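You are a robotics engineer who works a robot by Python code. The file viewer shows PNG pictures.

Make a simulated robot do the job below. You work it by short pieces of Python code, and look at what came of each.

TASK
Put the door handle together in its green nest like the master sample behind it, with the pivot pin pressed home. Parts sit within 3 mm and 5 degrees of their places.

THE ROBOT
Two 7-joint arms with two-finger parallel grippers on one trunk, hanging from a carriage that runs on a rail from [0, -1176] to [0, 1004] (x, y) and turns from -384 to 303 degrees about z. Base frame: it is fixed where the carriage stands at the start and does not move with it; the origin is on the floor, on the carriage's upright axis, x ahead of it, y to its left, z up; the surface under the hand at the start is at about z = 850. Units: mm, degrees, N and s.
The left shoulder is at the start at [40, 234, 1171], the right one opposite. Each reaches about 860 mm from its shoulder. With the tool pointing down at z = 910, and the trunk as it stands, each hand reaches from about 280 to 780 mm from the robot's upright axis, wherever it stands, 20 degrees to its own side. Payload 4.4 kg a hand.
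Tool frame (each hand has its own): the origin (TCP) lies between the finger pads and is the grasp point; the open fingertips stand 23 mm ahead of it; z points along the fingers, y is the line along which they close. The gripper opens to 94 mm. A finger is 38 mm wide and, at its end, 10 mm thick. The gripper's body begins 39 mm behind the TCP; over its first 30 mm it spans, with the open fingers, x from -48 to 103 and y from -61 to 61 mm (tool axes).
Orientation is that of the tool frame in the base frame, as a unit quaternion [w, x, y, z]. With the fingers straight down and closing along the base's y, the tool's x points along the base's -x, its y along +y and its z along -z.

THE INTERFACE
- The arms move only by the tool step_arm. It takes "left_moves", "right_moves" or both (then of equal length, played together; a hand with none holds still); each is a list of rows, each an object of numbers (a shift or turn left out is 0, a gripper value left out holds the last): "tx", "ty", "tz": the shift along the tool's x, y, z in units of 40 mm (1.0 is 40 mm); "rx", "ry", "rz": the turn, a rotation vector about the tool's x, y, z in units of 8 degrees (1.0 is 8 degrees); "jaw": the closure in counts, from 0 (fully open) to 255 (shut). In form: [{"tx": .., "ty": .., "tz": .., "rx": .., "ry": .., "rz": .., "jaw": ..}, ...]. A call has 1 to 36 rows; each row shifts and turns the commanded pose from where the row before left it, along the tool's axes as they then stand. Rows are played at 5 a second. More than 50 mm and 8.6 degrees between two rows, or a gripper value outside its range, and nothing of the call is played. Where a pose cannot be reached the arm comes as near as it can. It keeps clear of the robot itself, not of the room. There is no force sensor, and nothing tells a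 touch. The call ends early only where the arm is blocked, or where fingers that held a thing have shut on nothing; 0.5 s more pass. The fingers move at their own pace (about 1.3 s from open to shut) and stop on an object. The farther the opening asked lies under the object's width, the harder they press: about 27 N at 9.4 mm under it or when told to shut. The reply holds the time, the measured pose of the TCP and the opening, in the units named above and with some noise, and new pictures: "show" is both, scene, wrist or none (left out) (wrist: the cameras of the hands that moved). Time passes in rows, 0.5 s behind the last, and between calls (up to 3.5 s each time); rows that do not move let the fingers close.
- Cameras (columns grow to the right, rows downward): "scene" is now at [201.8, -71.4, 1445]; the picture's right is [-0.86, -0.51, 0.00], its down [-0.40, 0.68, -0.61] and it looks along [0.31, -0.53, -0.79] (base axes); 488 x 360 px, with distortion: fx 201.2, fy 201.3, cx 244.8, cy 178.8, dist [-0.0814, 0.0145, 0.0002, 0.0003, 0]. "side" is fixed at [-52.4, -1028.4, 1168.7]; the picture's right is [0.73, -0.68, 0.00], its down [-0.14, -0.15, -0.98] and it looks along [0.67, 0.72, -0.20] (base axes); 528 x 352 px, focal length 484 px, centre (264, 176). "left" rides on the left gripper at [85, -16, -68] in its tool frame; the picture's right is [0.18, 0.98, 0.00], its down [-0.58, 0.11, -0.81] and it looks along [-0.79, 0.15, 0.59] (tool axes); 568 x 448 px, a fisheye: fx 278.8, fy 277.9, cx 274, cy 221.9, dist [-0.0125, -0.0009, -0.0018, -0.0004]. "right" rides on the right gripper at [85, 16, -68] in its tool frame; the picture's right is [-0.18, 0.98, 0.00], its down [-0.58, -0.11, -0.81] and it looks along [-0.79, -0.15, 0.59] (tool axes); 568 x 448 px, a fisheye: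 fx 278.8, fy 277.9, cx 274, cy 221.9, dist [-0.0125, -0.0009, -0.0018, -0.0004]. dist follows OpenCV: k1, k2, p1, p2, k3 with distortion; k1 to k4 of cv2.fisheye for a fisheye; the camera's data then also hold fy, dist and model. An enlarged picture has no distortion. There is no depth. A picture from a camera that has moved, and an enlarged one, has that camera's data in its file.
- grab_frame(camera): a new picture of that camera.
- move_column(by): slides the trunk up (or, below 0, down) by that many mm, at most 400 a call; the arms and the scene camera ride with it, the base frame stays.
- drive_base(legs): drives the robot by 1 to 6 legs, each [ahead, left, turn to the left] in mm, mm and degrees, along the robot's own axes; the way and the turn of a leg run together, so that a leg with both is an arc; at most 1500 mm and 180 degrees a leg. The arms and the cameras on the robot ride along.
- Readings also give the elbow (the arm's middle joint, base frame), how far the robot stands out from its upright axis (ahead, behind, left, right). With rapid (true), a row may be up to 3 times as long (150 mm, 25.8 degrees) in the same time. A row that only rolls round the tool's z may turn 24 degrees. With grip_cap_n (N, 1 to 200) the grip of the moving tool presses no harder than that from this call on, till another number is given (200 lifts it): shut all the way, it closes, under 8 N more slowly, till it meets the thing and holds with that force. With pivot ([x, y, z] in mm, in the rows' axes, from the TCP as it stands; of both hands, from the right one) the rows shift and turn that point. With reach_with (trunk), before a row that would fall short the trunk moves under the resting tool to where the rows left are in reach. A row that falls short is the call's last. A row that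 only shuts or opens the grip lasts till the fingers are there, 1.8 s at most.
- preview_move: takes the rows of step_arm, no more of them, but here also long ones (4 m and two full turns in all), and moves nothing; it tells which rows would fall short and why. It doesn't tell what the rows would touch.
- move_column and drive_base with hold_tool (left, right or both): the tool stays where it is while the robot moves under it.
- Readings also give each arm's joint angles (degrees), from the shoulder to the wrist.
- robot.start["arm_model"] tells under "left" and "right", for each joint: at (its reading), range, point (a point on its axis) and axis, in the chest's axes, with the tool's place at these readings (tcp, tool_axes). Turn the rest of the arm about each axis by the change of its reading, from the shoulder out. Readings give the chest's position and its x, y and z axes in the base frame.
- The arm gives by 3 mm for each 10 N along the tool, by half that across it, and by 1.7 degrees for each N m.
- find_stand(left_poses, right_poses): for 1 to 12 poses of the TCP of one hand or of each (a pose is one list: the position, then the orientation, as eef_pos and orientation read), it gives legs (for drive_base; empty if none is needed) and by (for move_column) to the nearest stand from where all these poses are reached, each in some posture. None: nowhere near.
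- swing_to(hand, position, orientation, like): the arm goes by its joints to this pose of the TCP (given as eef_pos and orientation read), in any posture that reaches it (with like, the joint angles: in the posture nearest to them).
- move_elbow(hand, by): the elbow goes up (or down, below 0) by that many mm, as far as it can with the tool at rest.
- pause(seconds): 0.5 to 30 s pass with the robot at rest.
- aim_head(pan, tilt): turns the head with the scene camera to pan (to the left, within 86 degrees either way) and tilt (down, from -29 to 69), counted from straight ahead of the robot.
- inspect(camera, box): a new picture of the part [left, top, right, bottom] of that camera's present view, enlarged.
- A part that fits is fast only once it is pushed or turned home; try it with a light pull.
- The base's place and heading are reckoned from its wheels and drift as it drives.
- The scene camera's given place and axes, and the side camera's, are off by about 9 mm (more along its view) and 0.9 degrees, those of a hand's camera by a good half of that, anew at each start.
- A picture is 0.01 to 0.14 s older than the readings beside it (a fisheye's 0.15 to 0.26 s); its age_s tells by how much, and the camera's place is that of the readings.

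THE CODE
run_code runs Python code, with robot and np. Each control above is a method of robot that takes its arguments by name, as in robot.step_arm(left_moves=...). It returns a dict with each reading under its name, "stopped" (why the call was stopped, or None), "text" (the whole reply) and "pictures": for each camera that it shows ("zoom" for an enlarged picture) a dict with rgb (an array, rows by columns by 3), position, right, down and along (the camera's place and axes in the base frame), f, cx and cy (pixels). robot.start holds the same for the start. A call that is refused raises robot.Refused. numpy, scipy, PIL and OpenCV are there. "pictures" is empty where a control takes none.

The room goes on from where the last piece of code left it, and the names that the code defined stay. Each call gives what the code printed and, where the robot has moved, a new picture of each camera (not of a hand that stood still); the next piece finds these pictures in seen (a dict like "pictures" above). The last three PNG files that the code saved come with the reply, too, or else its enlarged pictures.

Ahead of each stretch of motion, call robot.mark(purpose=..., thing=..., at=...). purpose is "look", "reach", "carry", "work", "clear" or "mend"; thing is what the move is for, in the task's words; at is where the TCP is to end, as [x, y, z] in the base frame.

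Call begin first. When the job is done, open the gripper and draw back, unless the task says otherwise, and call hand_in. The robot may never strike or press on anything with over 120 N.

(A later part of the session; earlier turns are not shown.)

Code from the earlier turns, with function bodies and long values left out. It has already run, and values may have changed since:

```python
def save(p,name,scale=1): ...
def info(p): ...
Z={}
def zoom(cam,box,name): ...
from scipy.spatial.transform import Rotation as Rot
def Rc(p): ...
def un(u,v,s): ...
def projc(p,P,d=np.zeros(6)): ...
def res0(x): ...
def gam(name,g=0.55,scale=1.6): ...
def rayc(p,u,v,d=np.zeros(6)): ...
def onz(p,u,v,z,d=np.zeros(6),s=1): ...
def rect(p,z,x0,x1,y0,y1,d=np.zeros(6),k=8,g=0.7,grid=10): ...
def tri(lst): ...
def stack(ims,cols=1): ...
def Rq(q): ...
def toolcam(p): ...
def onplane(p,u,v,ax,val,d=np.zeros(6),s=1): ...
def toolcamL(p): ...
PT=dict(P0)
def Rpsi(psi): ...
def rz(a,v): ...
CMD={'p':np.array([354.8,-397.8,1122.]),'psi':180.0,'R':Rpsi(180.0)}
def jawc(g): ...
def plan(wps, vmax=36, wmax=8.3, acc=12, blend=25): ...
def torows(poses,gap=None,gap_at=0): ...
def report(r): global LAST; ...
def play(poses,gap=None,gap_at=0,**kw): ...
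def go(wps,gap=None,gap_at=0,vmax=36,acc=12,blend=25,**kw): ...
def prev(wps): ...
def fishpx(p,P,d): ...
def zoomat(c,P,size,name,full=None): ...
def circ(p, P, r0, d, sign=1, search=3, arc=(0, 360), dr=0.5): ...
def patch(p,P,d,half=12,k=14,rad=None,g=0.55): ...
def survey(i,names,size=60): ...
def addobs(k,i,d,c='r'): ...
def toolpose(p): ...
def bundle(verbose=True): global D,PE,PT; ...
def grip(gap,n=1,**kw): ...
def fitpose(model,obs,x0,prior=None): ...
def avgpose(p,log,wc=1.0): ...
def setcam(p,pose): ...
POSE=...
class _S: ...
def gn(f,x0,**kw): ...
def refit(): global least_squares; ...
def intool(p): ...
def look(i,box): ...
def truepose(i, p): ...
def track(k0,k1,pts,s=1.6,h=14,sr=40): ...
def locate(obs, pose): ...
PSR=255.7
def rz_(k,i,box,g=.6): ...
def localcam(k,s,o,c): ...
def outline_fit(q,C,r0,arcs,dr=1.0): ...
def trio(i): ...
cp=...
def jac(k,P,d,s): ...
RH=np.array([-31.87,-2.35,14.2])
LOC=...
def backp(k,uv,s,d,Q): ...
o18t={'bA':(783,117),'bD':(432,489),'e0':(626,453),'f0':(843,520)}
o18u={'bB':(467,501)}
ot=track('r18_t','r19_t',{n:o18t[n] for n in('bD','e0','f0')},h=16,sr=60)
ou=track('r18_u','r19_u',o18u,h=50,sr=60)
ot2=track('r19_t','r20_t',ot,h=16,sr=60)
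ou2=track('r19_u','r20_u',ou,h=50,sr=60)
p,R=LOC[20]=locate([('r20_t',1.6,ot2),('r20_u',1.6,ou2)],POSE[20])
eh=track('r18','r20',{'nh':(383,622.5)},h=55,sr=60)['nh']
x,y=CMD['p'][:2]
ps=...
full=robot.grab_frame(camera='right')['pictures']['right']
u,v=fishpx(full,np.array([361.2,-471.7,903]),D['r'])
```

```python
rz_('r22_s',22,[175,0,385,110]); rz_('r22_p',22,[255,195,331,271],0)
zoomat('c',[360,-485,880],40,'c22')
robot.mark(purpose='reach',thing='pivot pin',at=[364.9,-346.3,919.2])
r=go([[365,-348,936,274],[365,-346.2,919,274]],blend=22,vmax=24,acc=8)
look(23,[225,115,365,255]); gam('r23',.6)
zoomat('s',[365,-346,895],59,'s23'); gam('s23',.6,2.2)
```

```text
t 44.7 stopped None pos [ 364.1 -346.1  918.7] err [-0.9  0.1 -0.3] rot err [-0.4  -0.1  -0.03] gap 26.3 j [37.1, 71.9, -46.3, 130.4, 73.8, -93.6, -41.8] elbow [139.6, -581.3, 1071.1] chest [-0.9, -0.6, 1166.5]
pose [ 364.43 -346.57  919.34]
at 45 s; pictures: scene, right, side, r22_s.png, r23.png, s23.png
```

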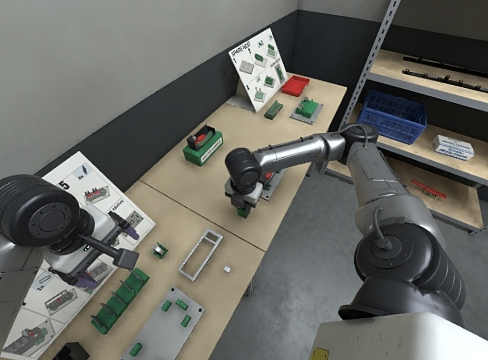

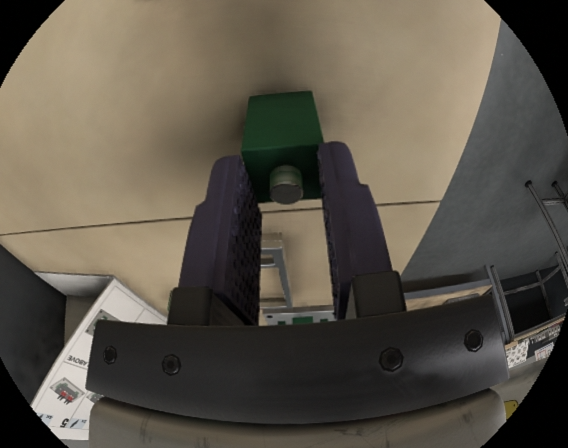

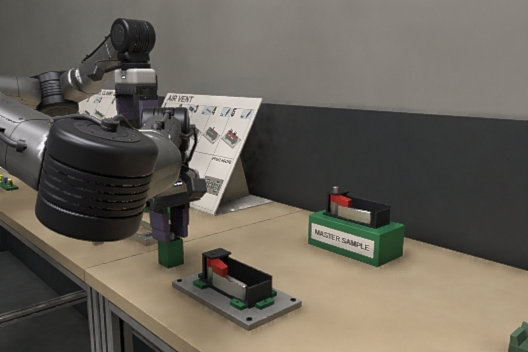

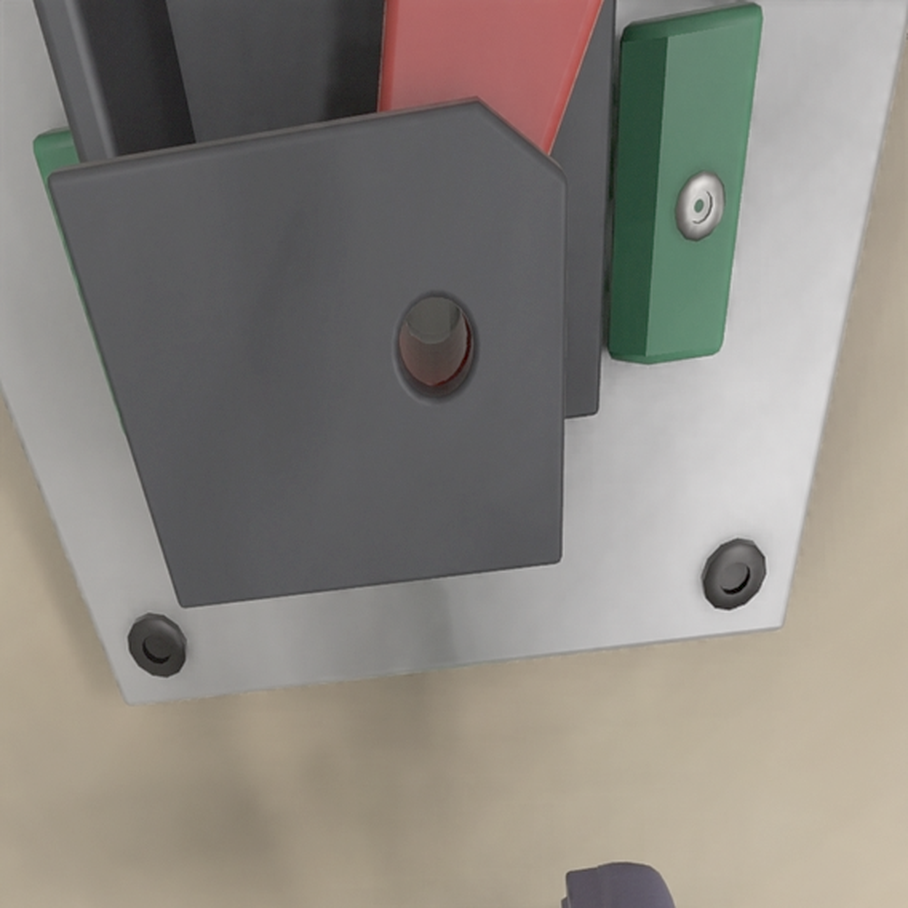

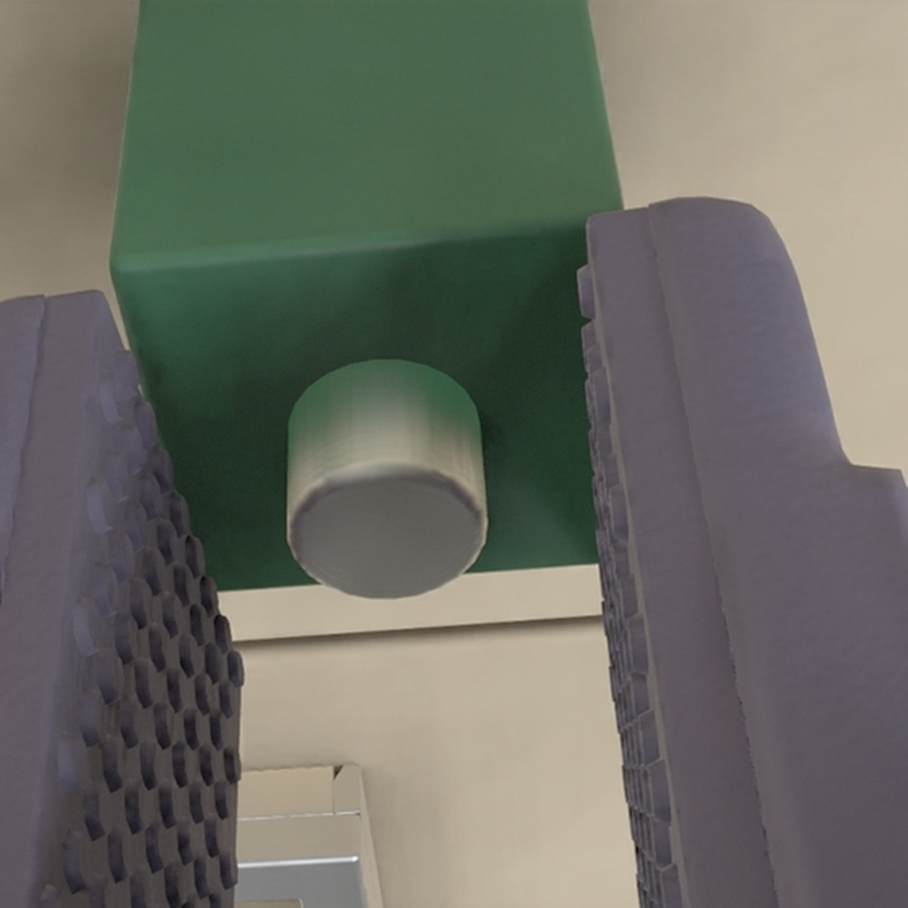

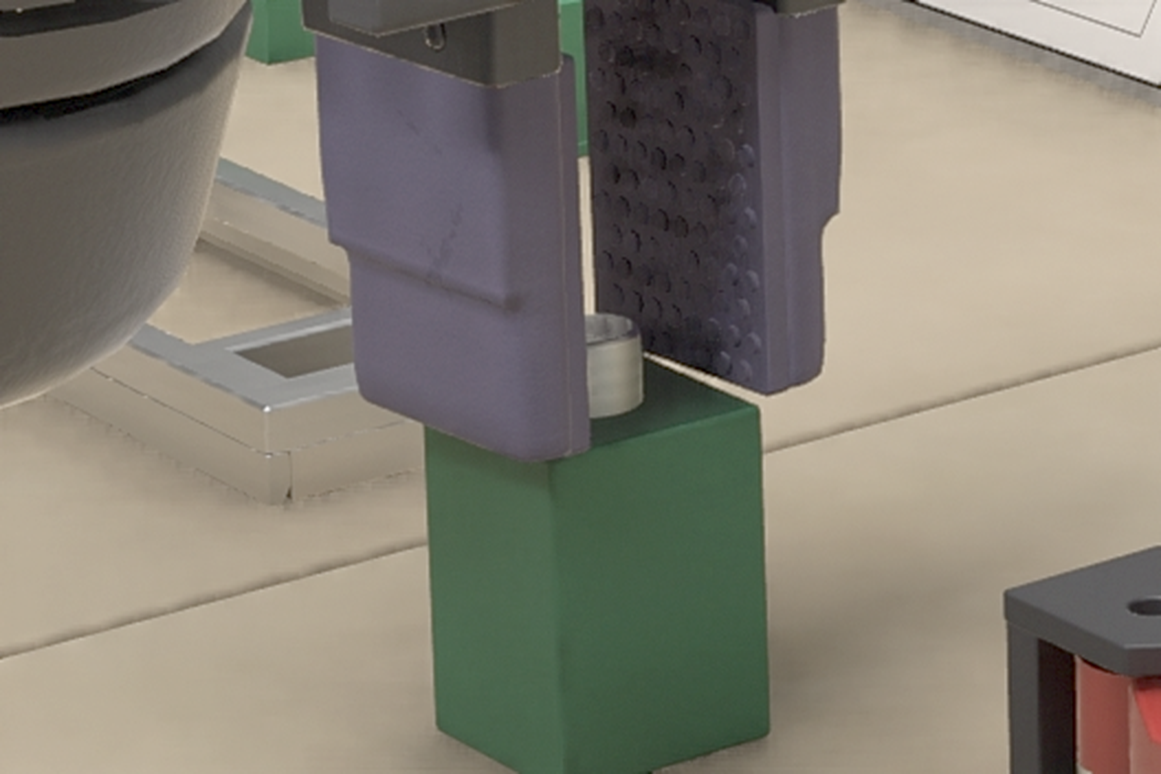

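```python
q=intool(Z['r23'])
for z in(-14.5,-15,-15.5,-16): print(z,onz(q,388,539,z,D['r'],1.6))
print(circ(q,np.array([0,0,-25.8]),6.4,D['r'],-1,search=2,arc=(-70,50)))
p22,R22=locate([('r22_s',1.6,{'bB':(735,578),'bC':(156,649),'f1':(701,207)})],POSE[22]); print(p22,np.degrees(Rot.from_matrix(R22@Rpsi(274).T).as_rotvec()))
q22=dict(Z['r22']); setcam(q22,(p22,R22)); print('hole',onz(q22,473,287,903,D['r'],1.6),'side',onz(Z['s22'],546,222,903,D['s'],2.2))
print(tri([(q22,(473,287),1.6,D['r']),(Z['s22'],(546,222),2.2,D['s'])]))
stack([patch(q22,np.array([361.2,-471.7,z]),D['r'],half=6,k=35,rad=[2.8],g=.45) for z in(903,899.3,897.7,884.9)]+[patch(q,np.array([0,0,z]),D['r'],half=10,k=21,rad=[6.4]) for z in(-15.3,-25.8)],3).save('a.png')
```

```text
-14.5 [  4.04  -0.42 -14.5 ]
-15 [  3.49  -0.35 -15.  ]
-15.5 [  2.93  -0.28 -15.5 ]
-16 [  2.38  -0.21 -16.  ]
(array([  1.82,  -0.06, -25.8 ]), np.float64(6.23), np.float64(0.3322681876327315))
loc [-0.03 -0.27 -0.81 -0.    0.01  0.03] res 0.8
[ 364.29 -410.73  936.81] [-0.26 -0.06 -0.05]
hole [ 361.28 -471.56  903.  ] side [ 361.07 -471.42  903.  ]
(array([ 361.18, -471.47,  902.98]), [0.12, 0.12])
at 45 s; pictures: a.png
```

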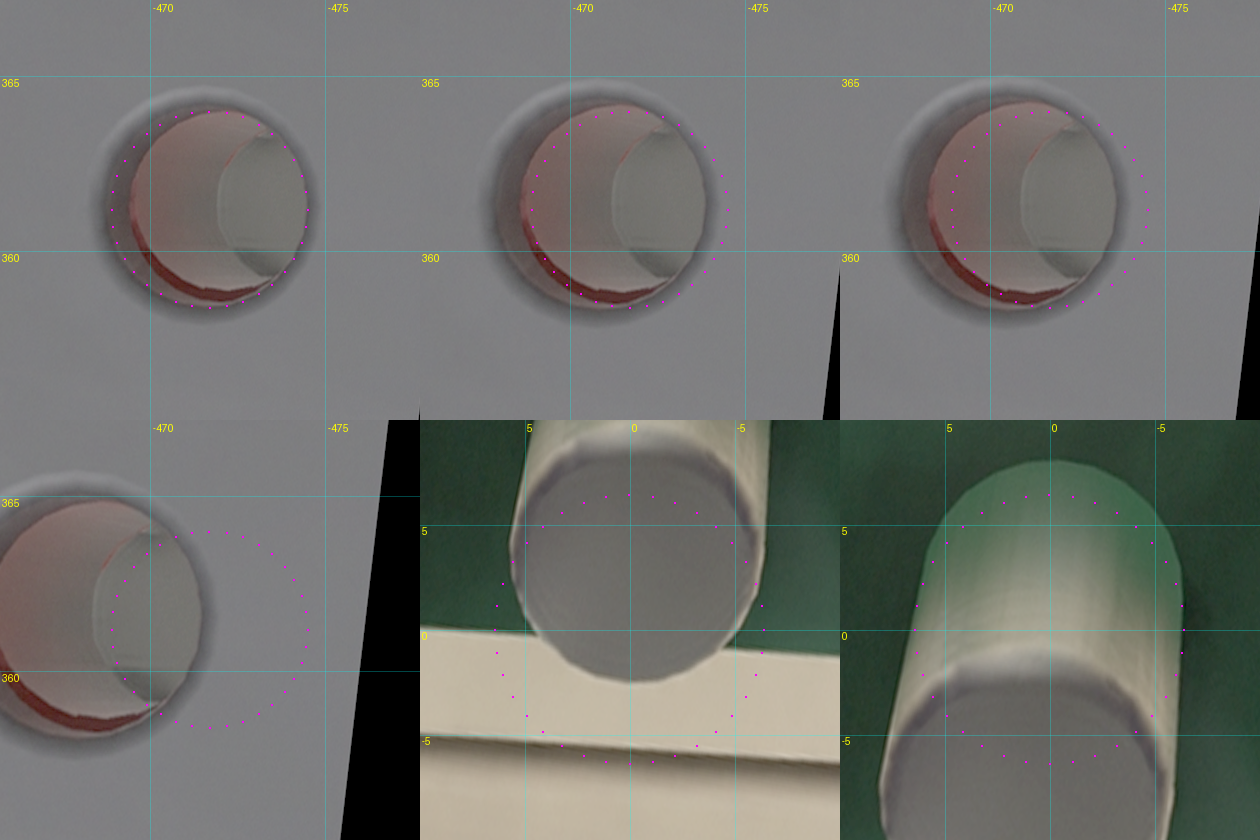

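```python
def zat(k,uv,s,xy,d=None):
    o_,rr=rayc(Z[k],*un(*uv,s),D['s'] if d is None else d); t=(np.array(xy)-o_[:2])@rr[:2]/(rr[:2]@rr[:2]); return o_+t*rr
print('block top',zat('s23',(760,406),2.2,(380.5,-361.8)),'bottom',zat('s23',(770,735),2.2,(380.5,-361.8)))
print('head bottom',zat('s23',(602,417),2.2,(364.9-3.3,-346.3-5.3)),'top back',zat('s23',(600,313),2.2,(364.9+3,-346.3+4.9)))
Q=POSE[23][0]+POSE[23][1]@[18.7,-13.1,23]; print('finger',zat('s23',(768,395),2.2,Q[:2]),Q)
print('master head',zat('s_m3',((160+(1220-840)/4),(50+272/4)),1,(649.9-4.9,-471.4-3.9)),zat('s_m3',((160+(1220-840)/4),(50+135/4)),1,(649.9,-471.4)))
```

```text
block top [ 380.42 -361.75  894.36] bottom [ 380.49 -361.8   849.17]
head bottom [ 362.66 -352.25  894.53] top back [ 369.12 -342.15  904.61]
finger [ 379.6  -364.95  896.86] [ 378.8  -364.43  896.43]
master head [ 645.43 -475.85  953.18] [ 650.1  -471.65  962.76]
at 45 s; pictures: none, as the robot has not moved
```

```python
grip(0)
look(24,[225,115,365,255])
robot.mark(purpose='carry',thing='pivot pin',at=[361.1,-469.8,977])
ps=[[365,-346.2,z,274] for z in(923,932,944,957,969,978)]+[[364.8,-353,982,274],[364.1,-376,983,274],[363.2,-406,983,274],[362.3,-435,982.5,274],[361.7,-455,981.5,274],[361.3,-466,980,274],[361.2,-470,978,274]]
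r=play(ps)
look(25,[215,40,365,190]); gam('r25',.6)
zoomat('s',[361,-471,925],70,'s25'); gam('s25',.6,2.6)
zoomat('c',[361,-471,905],40,'c25'); gam('c25',.6,2.5)
```

```text
t 45.6 stopped None pos [ 364.6 -346.5  918.9] err [-0.4 -0.3 -0.1] rot err [ 0.07  0.25 -0.19] gap 11.2 j [37.1, 71.9, -46.2, 130.0, 74.3, -93.5, -42.1] elbow [142.0, -583.7, 1068.8] chest [-0.9, -0.4, 1166.4]
pose [ 364.88 -346.78  919.16]
t 48.7 stopped None pos [ 363.4 -471.1  978.7] err [ 2.2 -1.1  0.7] rot err [-0.16 -0.01 -0.11] gap 11.8 j [36.5, 90.7, -41.5, 121.1, 87.6, -85.5, -63.1] elbow [66.2, -608.6, 1167.0] chest [-0.9, -0.4, 1166.4]
pose [ 362.83 -470.67  978.58]
at 49 s; pictures: scene, right, side, r25.png, s25.png, c25.png
```

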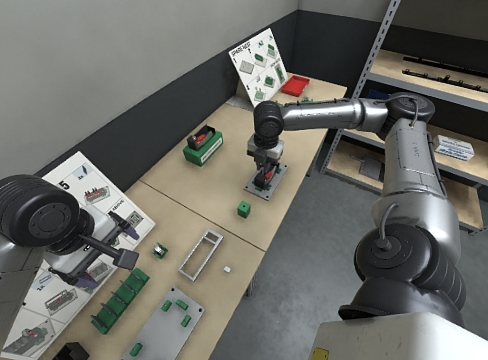

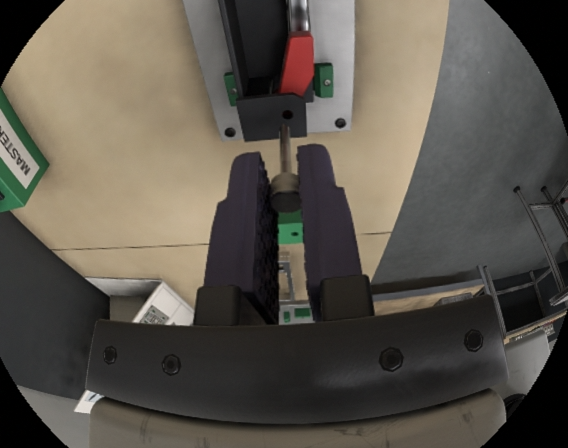

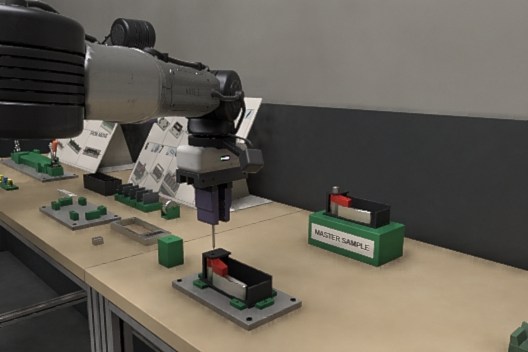

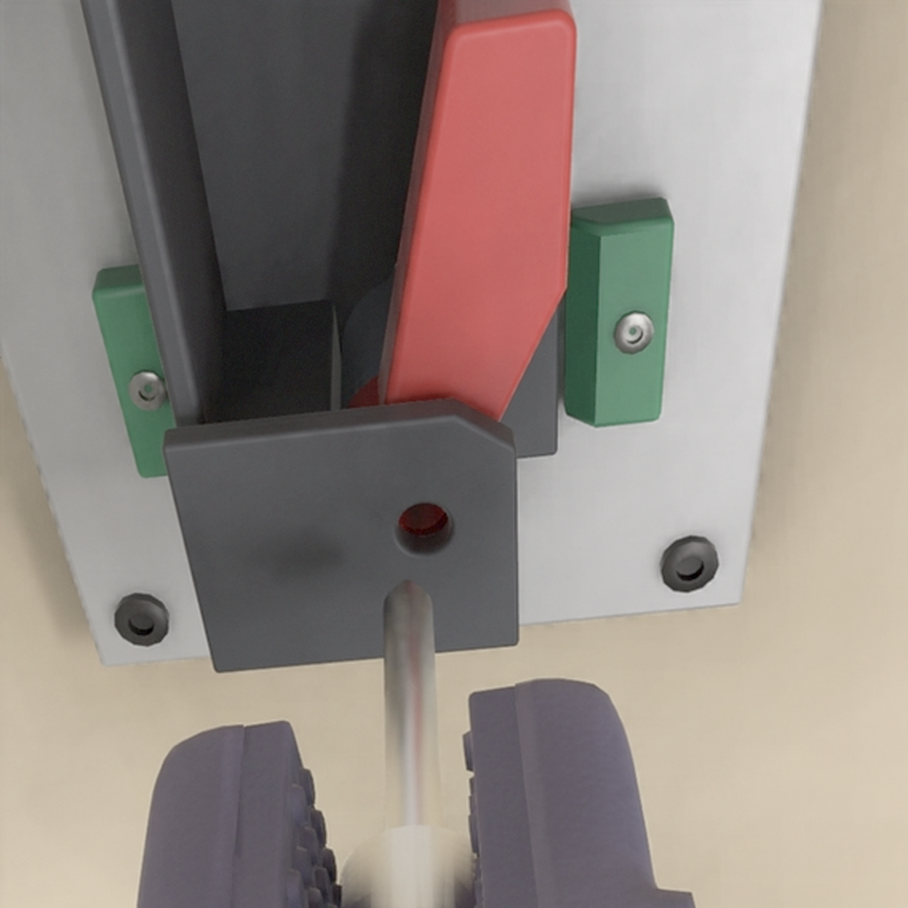

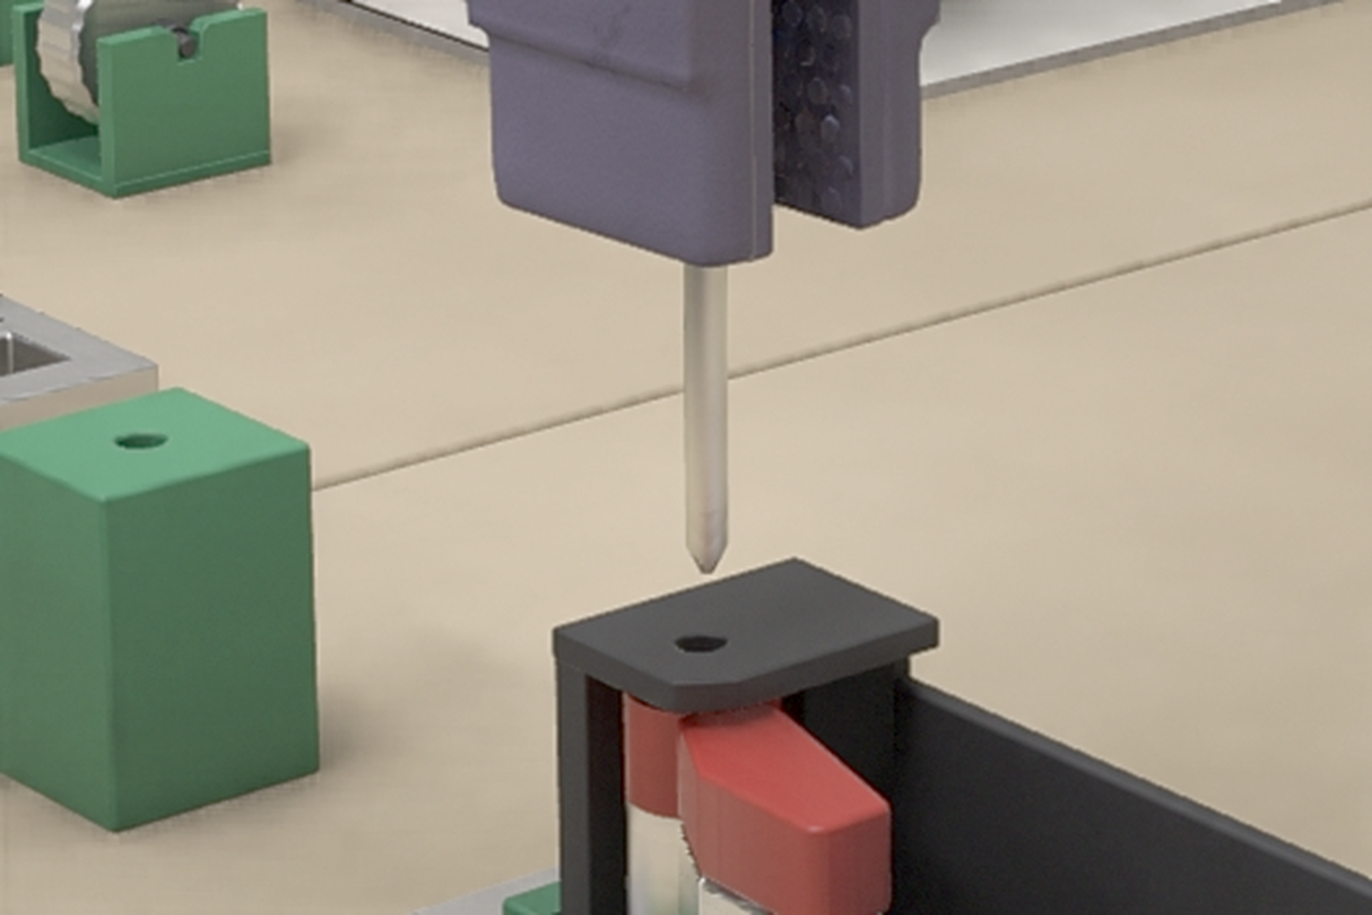

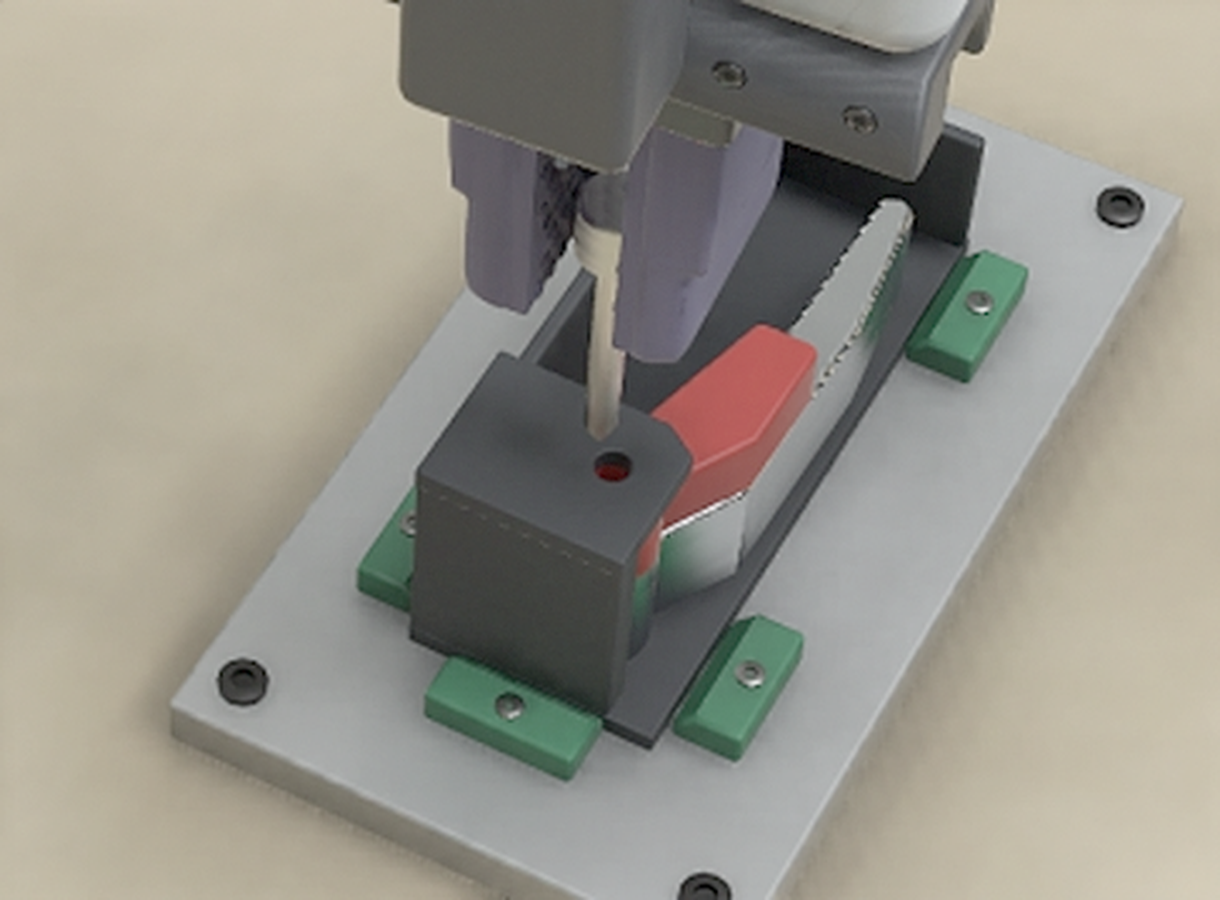

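```python
rz_('r25_h',25,[248,95,324,171]); 
p25,R25=locate([('r25',1.6,{'bB':(690,567),'bC':(141,623),'f1':(634,333)})],POSE[25]); print(p25,np.degrees(Rot.from_matrix(R25@Rpsi(274).T).as_rotvec()))
q=dict(Z['r25']); setcam(q,(p25,R25))
T,e=tri([(q,(409,586),1.6,D['r']),(Z['s25'],(707,571),2.6,D['s'])]); Hh,e2=tri([(q,(424,529),1.6,D['r']),(Z['s25'],(701,643),2.6,D['s'])])
print('tip',T,e,'hole',Hh,e2,'diff',Hh-T,'tip in tool',R25.T@(T-p25))
def plane(p,a,b,s,d):
    n=np.cross(rayc(p,*un(*a,s),d)[1],rayc(p,*un(*b,s),d)[1]); return n/np.linalg.norm(n)
ax=np.cross(plane(q,(409,620),(413.5,820),1.6,D['r']),plane(Z['s25'],(705.7,268),(707.3,545),2.6,D['s'])); ax/=ax[2]; print('axis lean deg',np.degrees(ax[:2]))
rect(q,897.5,335,392,-525,-450,D['r'],k=12).save('a.png')
```

```text
loc [ 0.63 -0.7  -0.53 -0.05  0.   -0.01] res 0.7
[ 363.46 -471.36  978.06] [-0.21 -0.03 -0.11]
tip [ 363.18 -470.13  910.95] [0.01, 0.01] hole [ 361.26 -471.42  903.01] [0.05, 0.05] diff [-1.92 -1.29 -7.94] tip in tool [-1.49  0.21 67.1 ]
axis lean deg [ 0.46 -0.24]
at 49 s; pictures: r25_h.png, a.png
```

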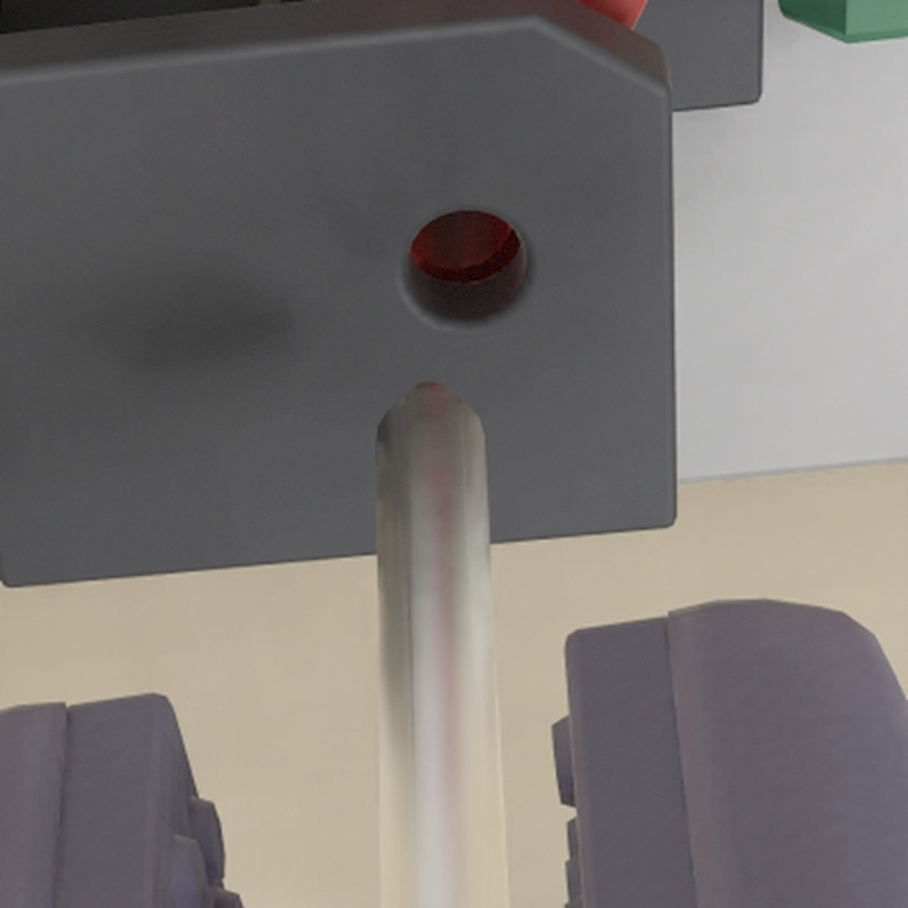

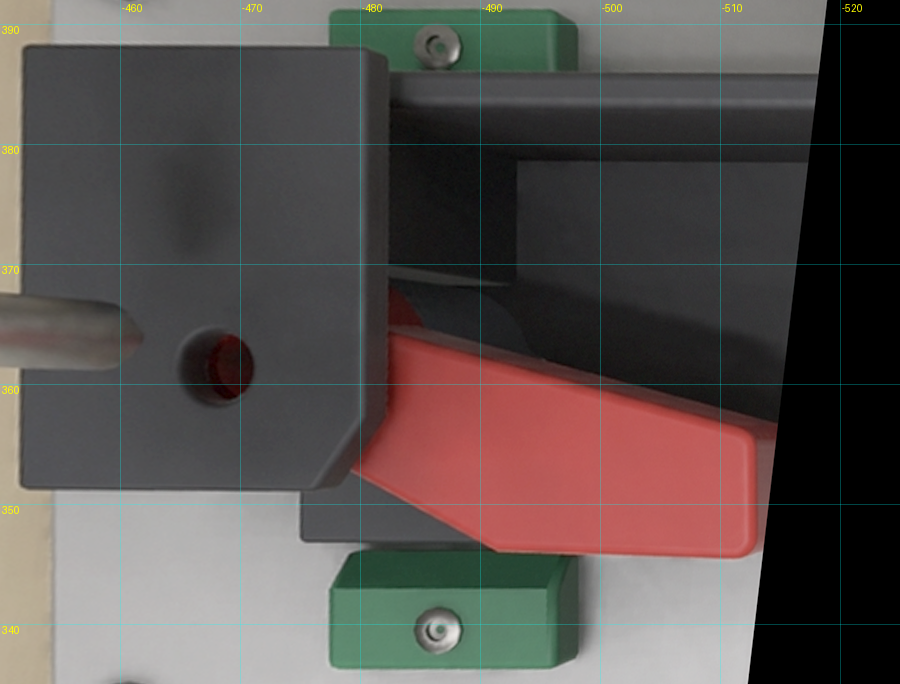

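```python
TIP=R25.T@(T-p25)
robot.mark(purpose='carry',thing='pivot pin',at=[361.4,-472.6,971])
r=play([[360.2,-470.9,975.5,274],[359.9,-471.3,973,274],[359.9,-471.3,971.3,274]])
def pinlook(i):
    look(i,[215,40,365,190]); rz_('r%d_h'%i,i,[248,95,324,171])
    zoomat('s',[361,-471,925],70,'s%d'%i); gam('s%d'%i,.6,2.6)
pinlook(26)
o25={'bB':(690,567),'bC':(141,623),'f1':(634,333),'h2':(424,529)}; PT['h2']=Hh
o26=track('r25','r26',o25,h=22,sr=60)
p,R=locate([('r26',1.6,o26)],POSE[26]); print(p,'tip',p+R@TIP,'to go',Hh-(p+R@TIP))
_=track('s25','s26',{'shank':(706,385)},2.6,h=16,sr=10)
```

```text
t 49.5 stopped None pos [ 359.5 -473.5  971.2] err [-0.4 -2.2 -0.1] rot err [-0.16 -0.01 -0.11] gap 11.8 j [35.7, 91.3, -42.3, 121.2, 87.3, -84.0, -63.4] elbow [67.3, -609.2, 1171.8] chest [-0.9, -0.4, 1166.4]
pose [ 359.78 -472.97  971.6 ]
bB [677.27 595.53] 1.0; bC [125.15 650.71] 0.99; f1 [618.53 365.49] 0.97; h2 [404.4  566.75] 0.89; 
loc [ 1.37  0.38  1.76 -0.06 -0.04 -0.01] res 1.8
[ 361.15 -472.59  973.35] tip [ 360.86 -471.38  906.25] to go [ 0.4  -0.05 -3.24]
shank [697.58 387.21] 0.95;
at 50 s; pictures: scene, right, side, r26_h.png, s26.png
```

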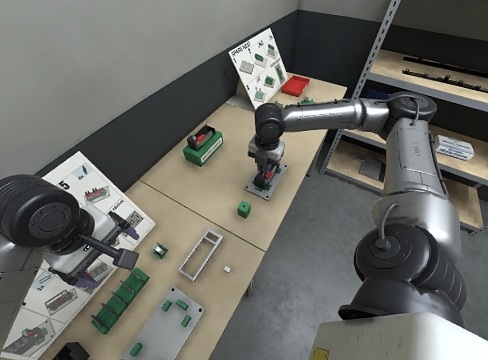

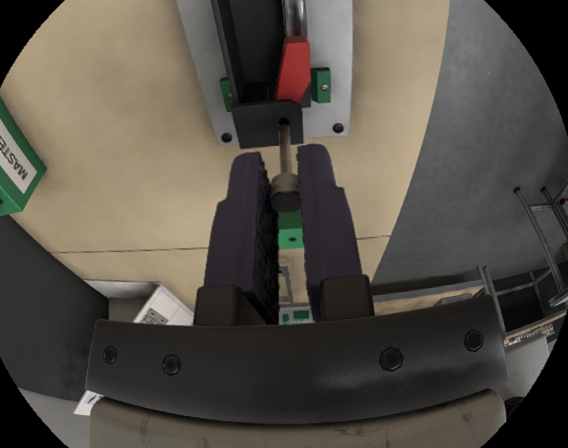

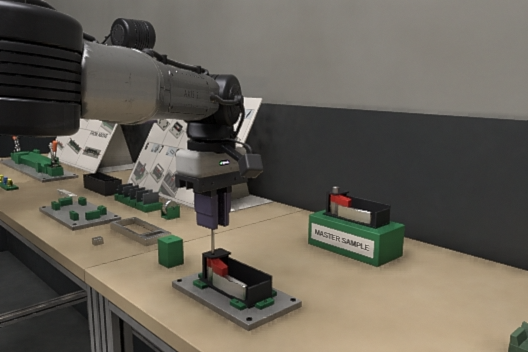

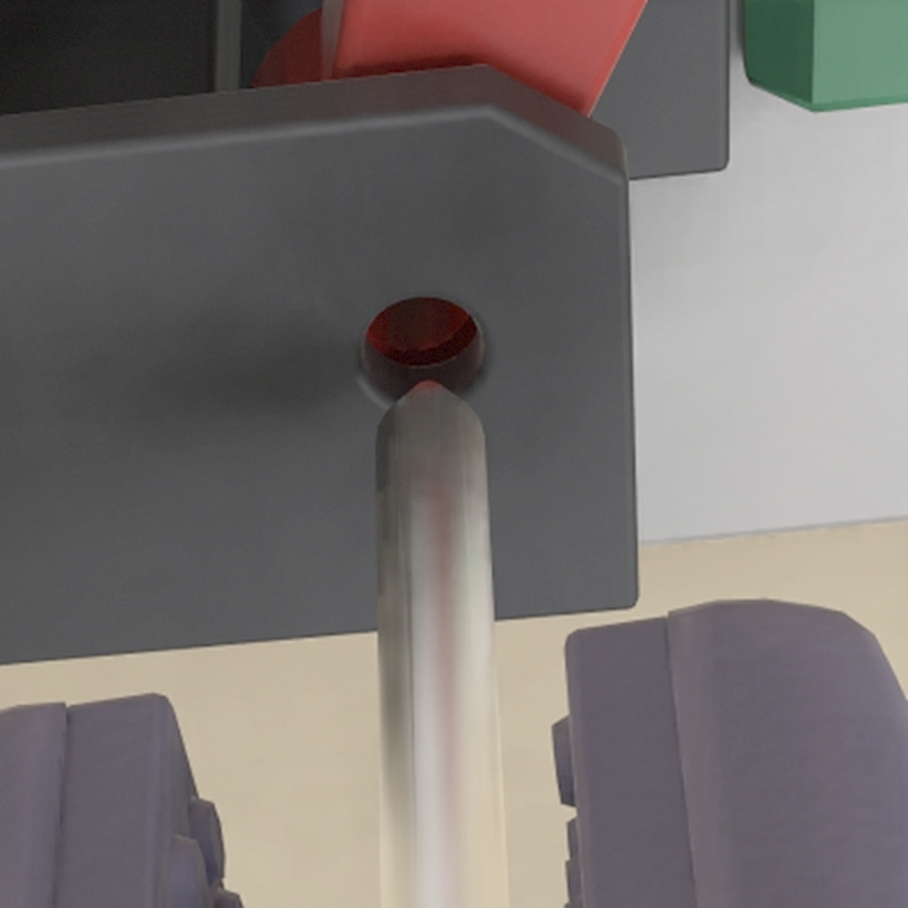

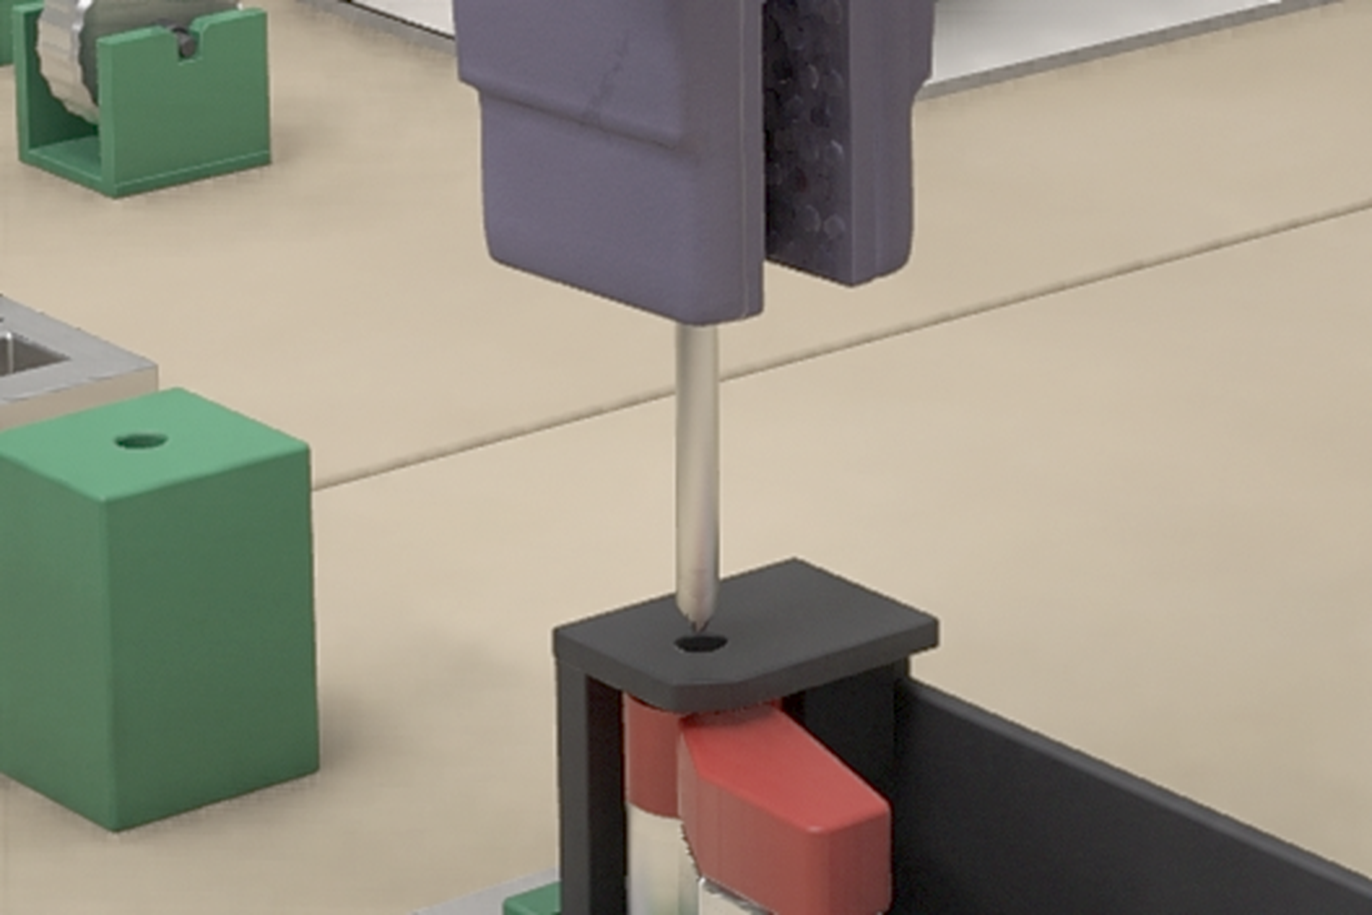

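```python
pinlook(27)
o27=track('r25','r27',o25,h=22,sr=60)
p,R=locate([('r27',1.6,{n:o27[n] for n in('bB','bC','f1')})],POSE[27]); print(p,'tip',p+R@TIP,'to go',Hh-(p+R@TIP))
t=track('s26','s27',{'fin':(700,324),'f2':(855,286)},2.6,h=16,sr=10)
q=dict(Z['r27']); setcam(q,(p,R)); T,e=tri([(q,(409,586),1.6,D['r']),(Z['s27'],(698+t['f2'][0]-855,630+t['f2'][1]-286),2.6,D['s'])]); print(T,e,Hh-T)
```

```text
pose [ 359.78 -472.97  971.6 ]
bB [677.26 595.53] 1.0; bC [125.15 650.71] 0.99; f1 [618.53 365.49] 0.97; h2 [404.43 566.77] 0.89; 
loc [ 1.35  0.23  1.61  0.03 -0.04 -0.03] res 1.6
[ 361.12 -472.74  973.2 ] tip [ 360.84 -471.42  906.1 ] to go [ 0.42 -0.   -3.09]
fin [699.99 324.  ] 1.0; f2 [854.97 285.98] 1.0; 
[ 361.06 -470.66  904.58] [0.28, 0.28] [ 0.2  -0.76 -1.57]
at 50 s; pictures: r27_h.png, s27.png
```

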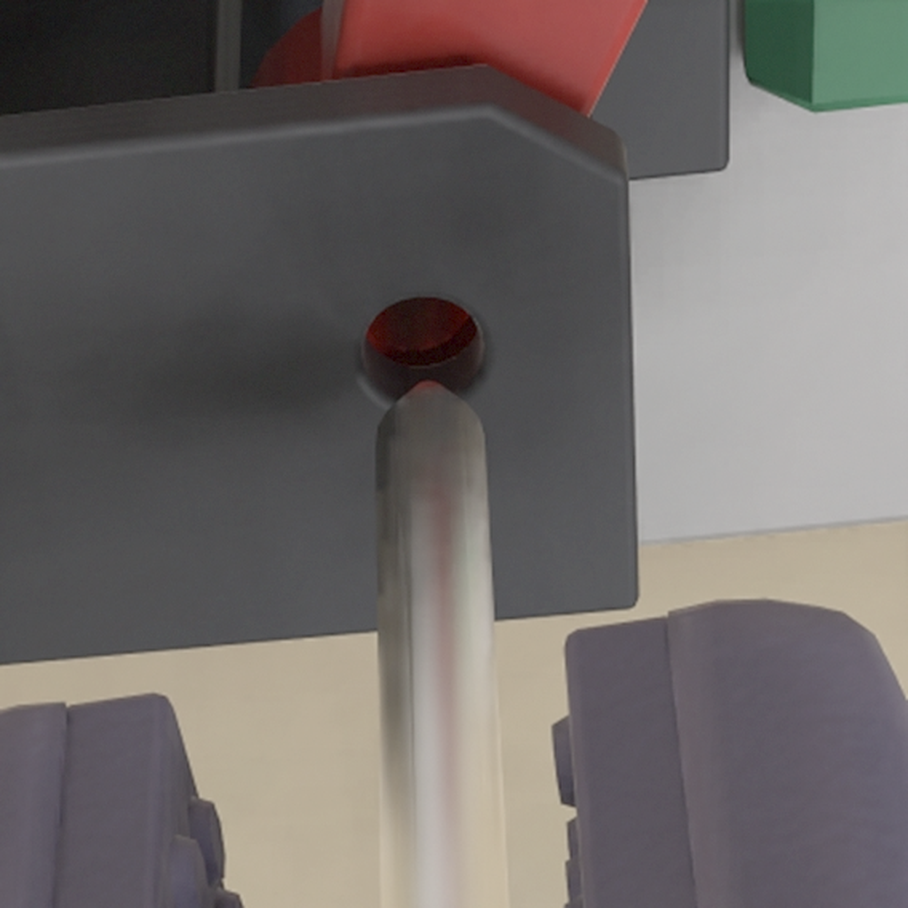

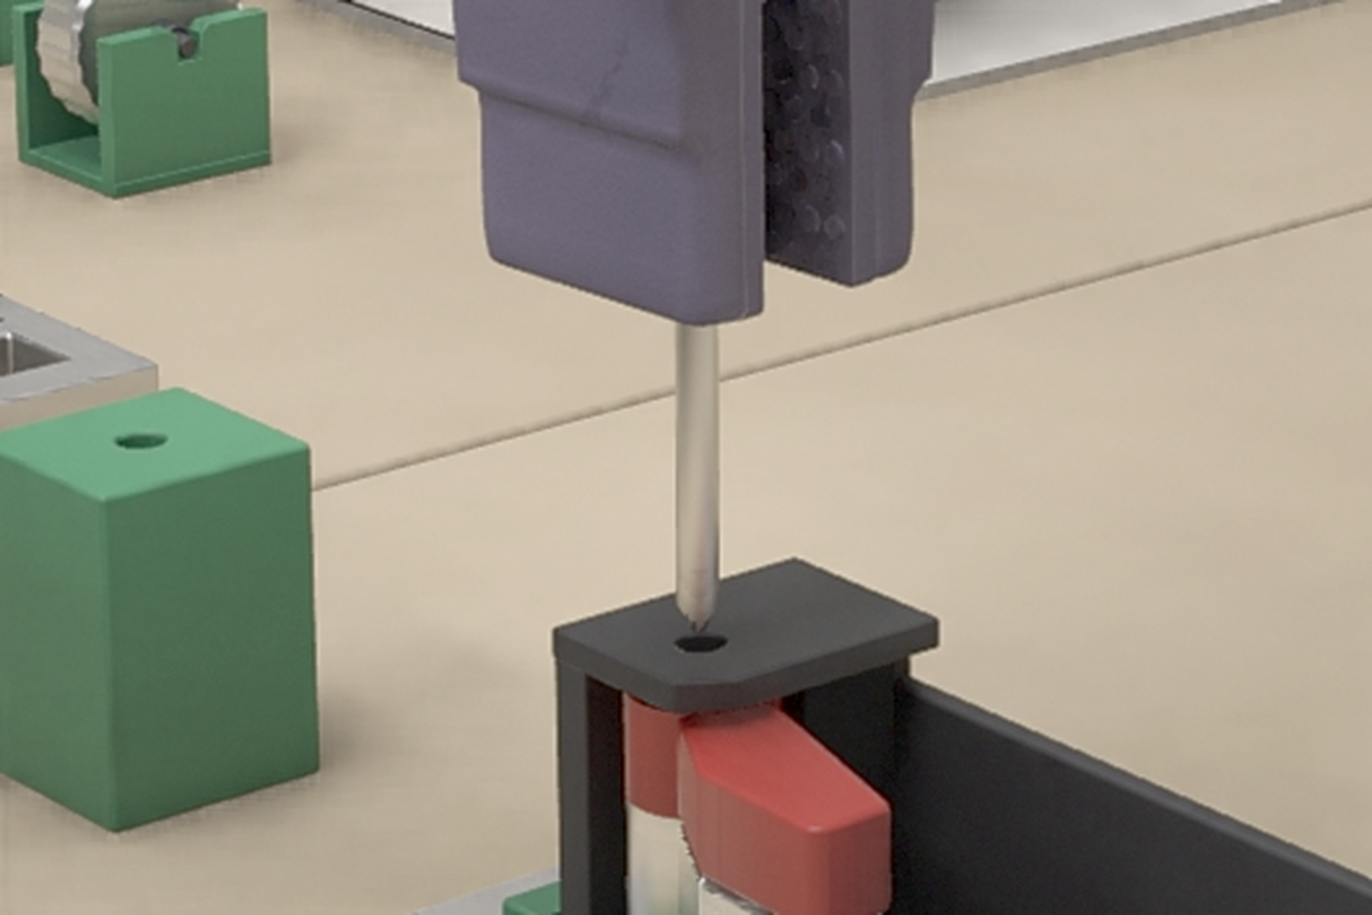

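```python
report(robot.pause(seconds=0.5))
pinlook(28)
o28=track('r25','r28',o25,h=22,sr=60)
p,R=locate([('r28',1.6,{n:o28[n] for n in('bB','bC','f1')})],POSE[28]); print(p,'tip',p+R@TIP,'to go',Hh-(p+R@TIP))
t=track('s25','s28',{'fin':(710,266),'f2':(864,228)},2.6,h=16,sr=40)
q=dict(Z['r28']); setcam(q,(p,R)); T,e=tri([(q,(409,586),1.6,D['r']),(Z['s28'],(707+t['f2'][0]-864,571+t['f2'][1]-228),2.6,D['s'])]); print(T,e,Hh-T,R.T@(T-p))
```

```text
t 50.0 stopped None pos [ 359.4 -473.5  971.5] err [-0.5 -2.2  0.2] rot err [-0.32 -0.01 -0.11] gap 11.8 j [35.7, 91.4, -42.3, 121.2, 87.3, -84.0, -63.3] elbow [67.3, -609.2, 1171.8] chest [-0.9, -0.4, 1166.4]
pose [ 359.75 -472.98  971.79]
bB [674.01 606.92] 1.0; bC [120.02 662.03] 0.99; f1 [614.27 378.06] 0.96; h2 [396.04 580.65] 0.71; 
loc [ 0.77 -0.22 -0.14 -0.02  0.   -0.01] res 0.8
[ 360.52 -473.19  971.64] tip [ 360.2  -472.01  904.54] to go [ 1.06  0.58 -1.53]
fin [699.48 329.9 ] 0.98; f2 [853.93 290.52] 1.0; 
[ 360.18 -472.06  904.63] [0.0, 0.0] [ 1.08  0.63 -1.62] [-1.44  0.23 67.01]
at 50 s; pictures: scene, side, r28_h.png, s28.png
```

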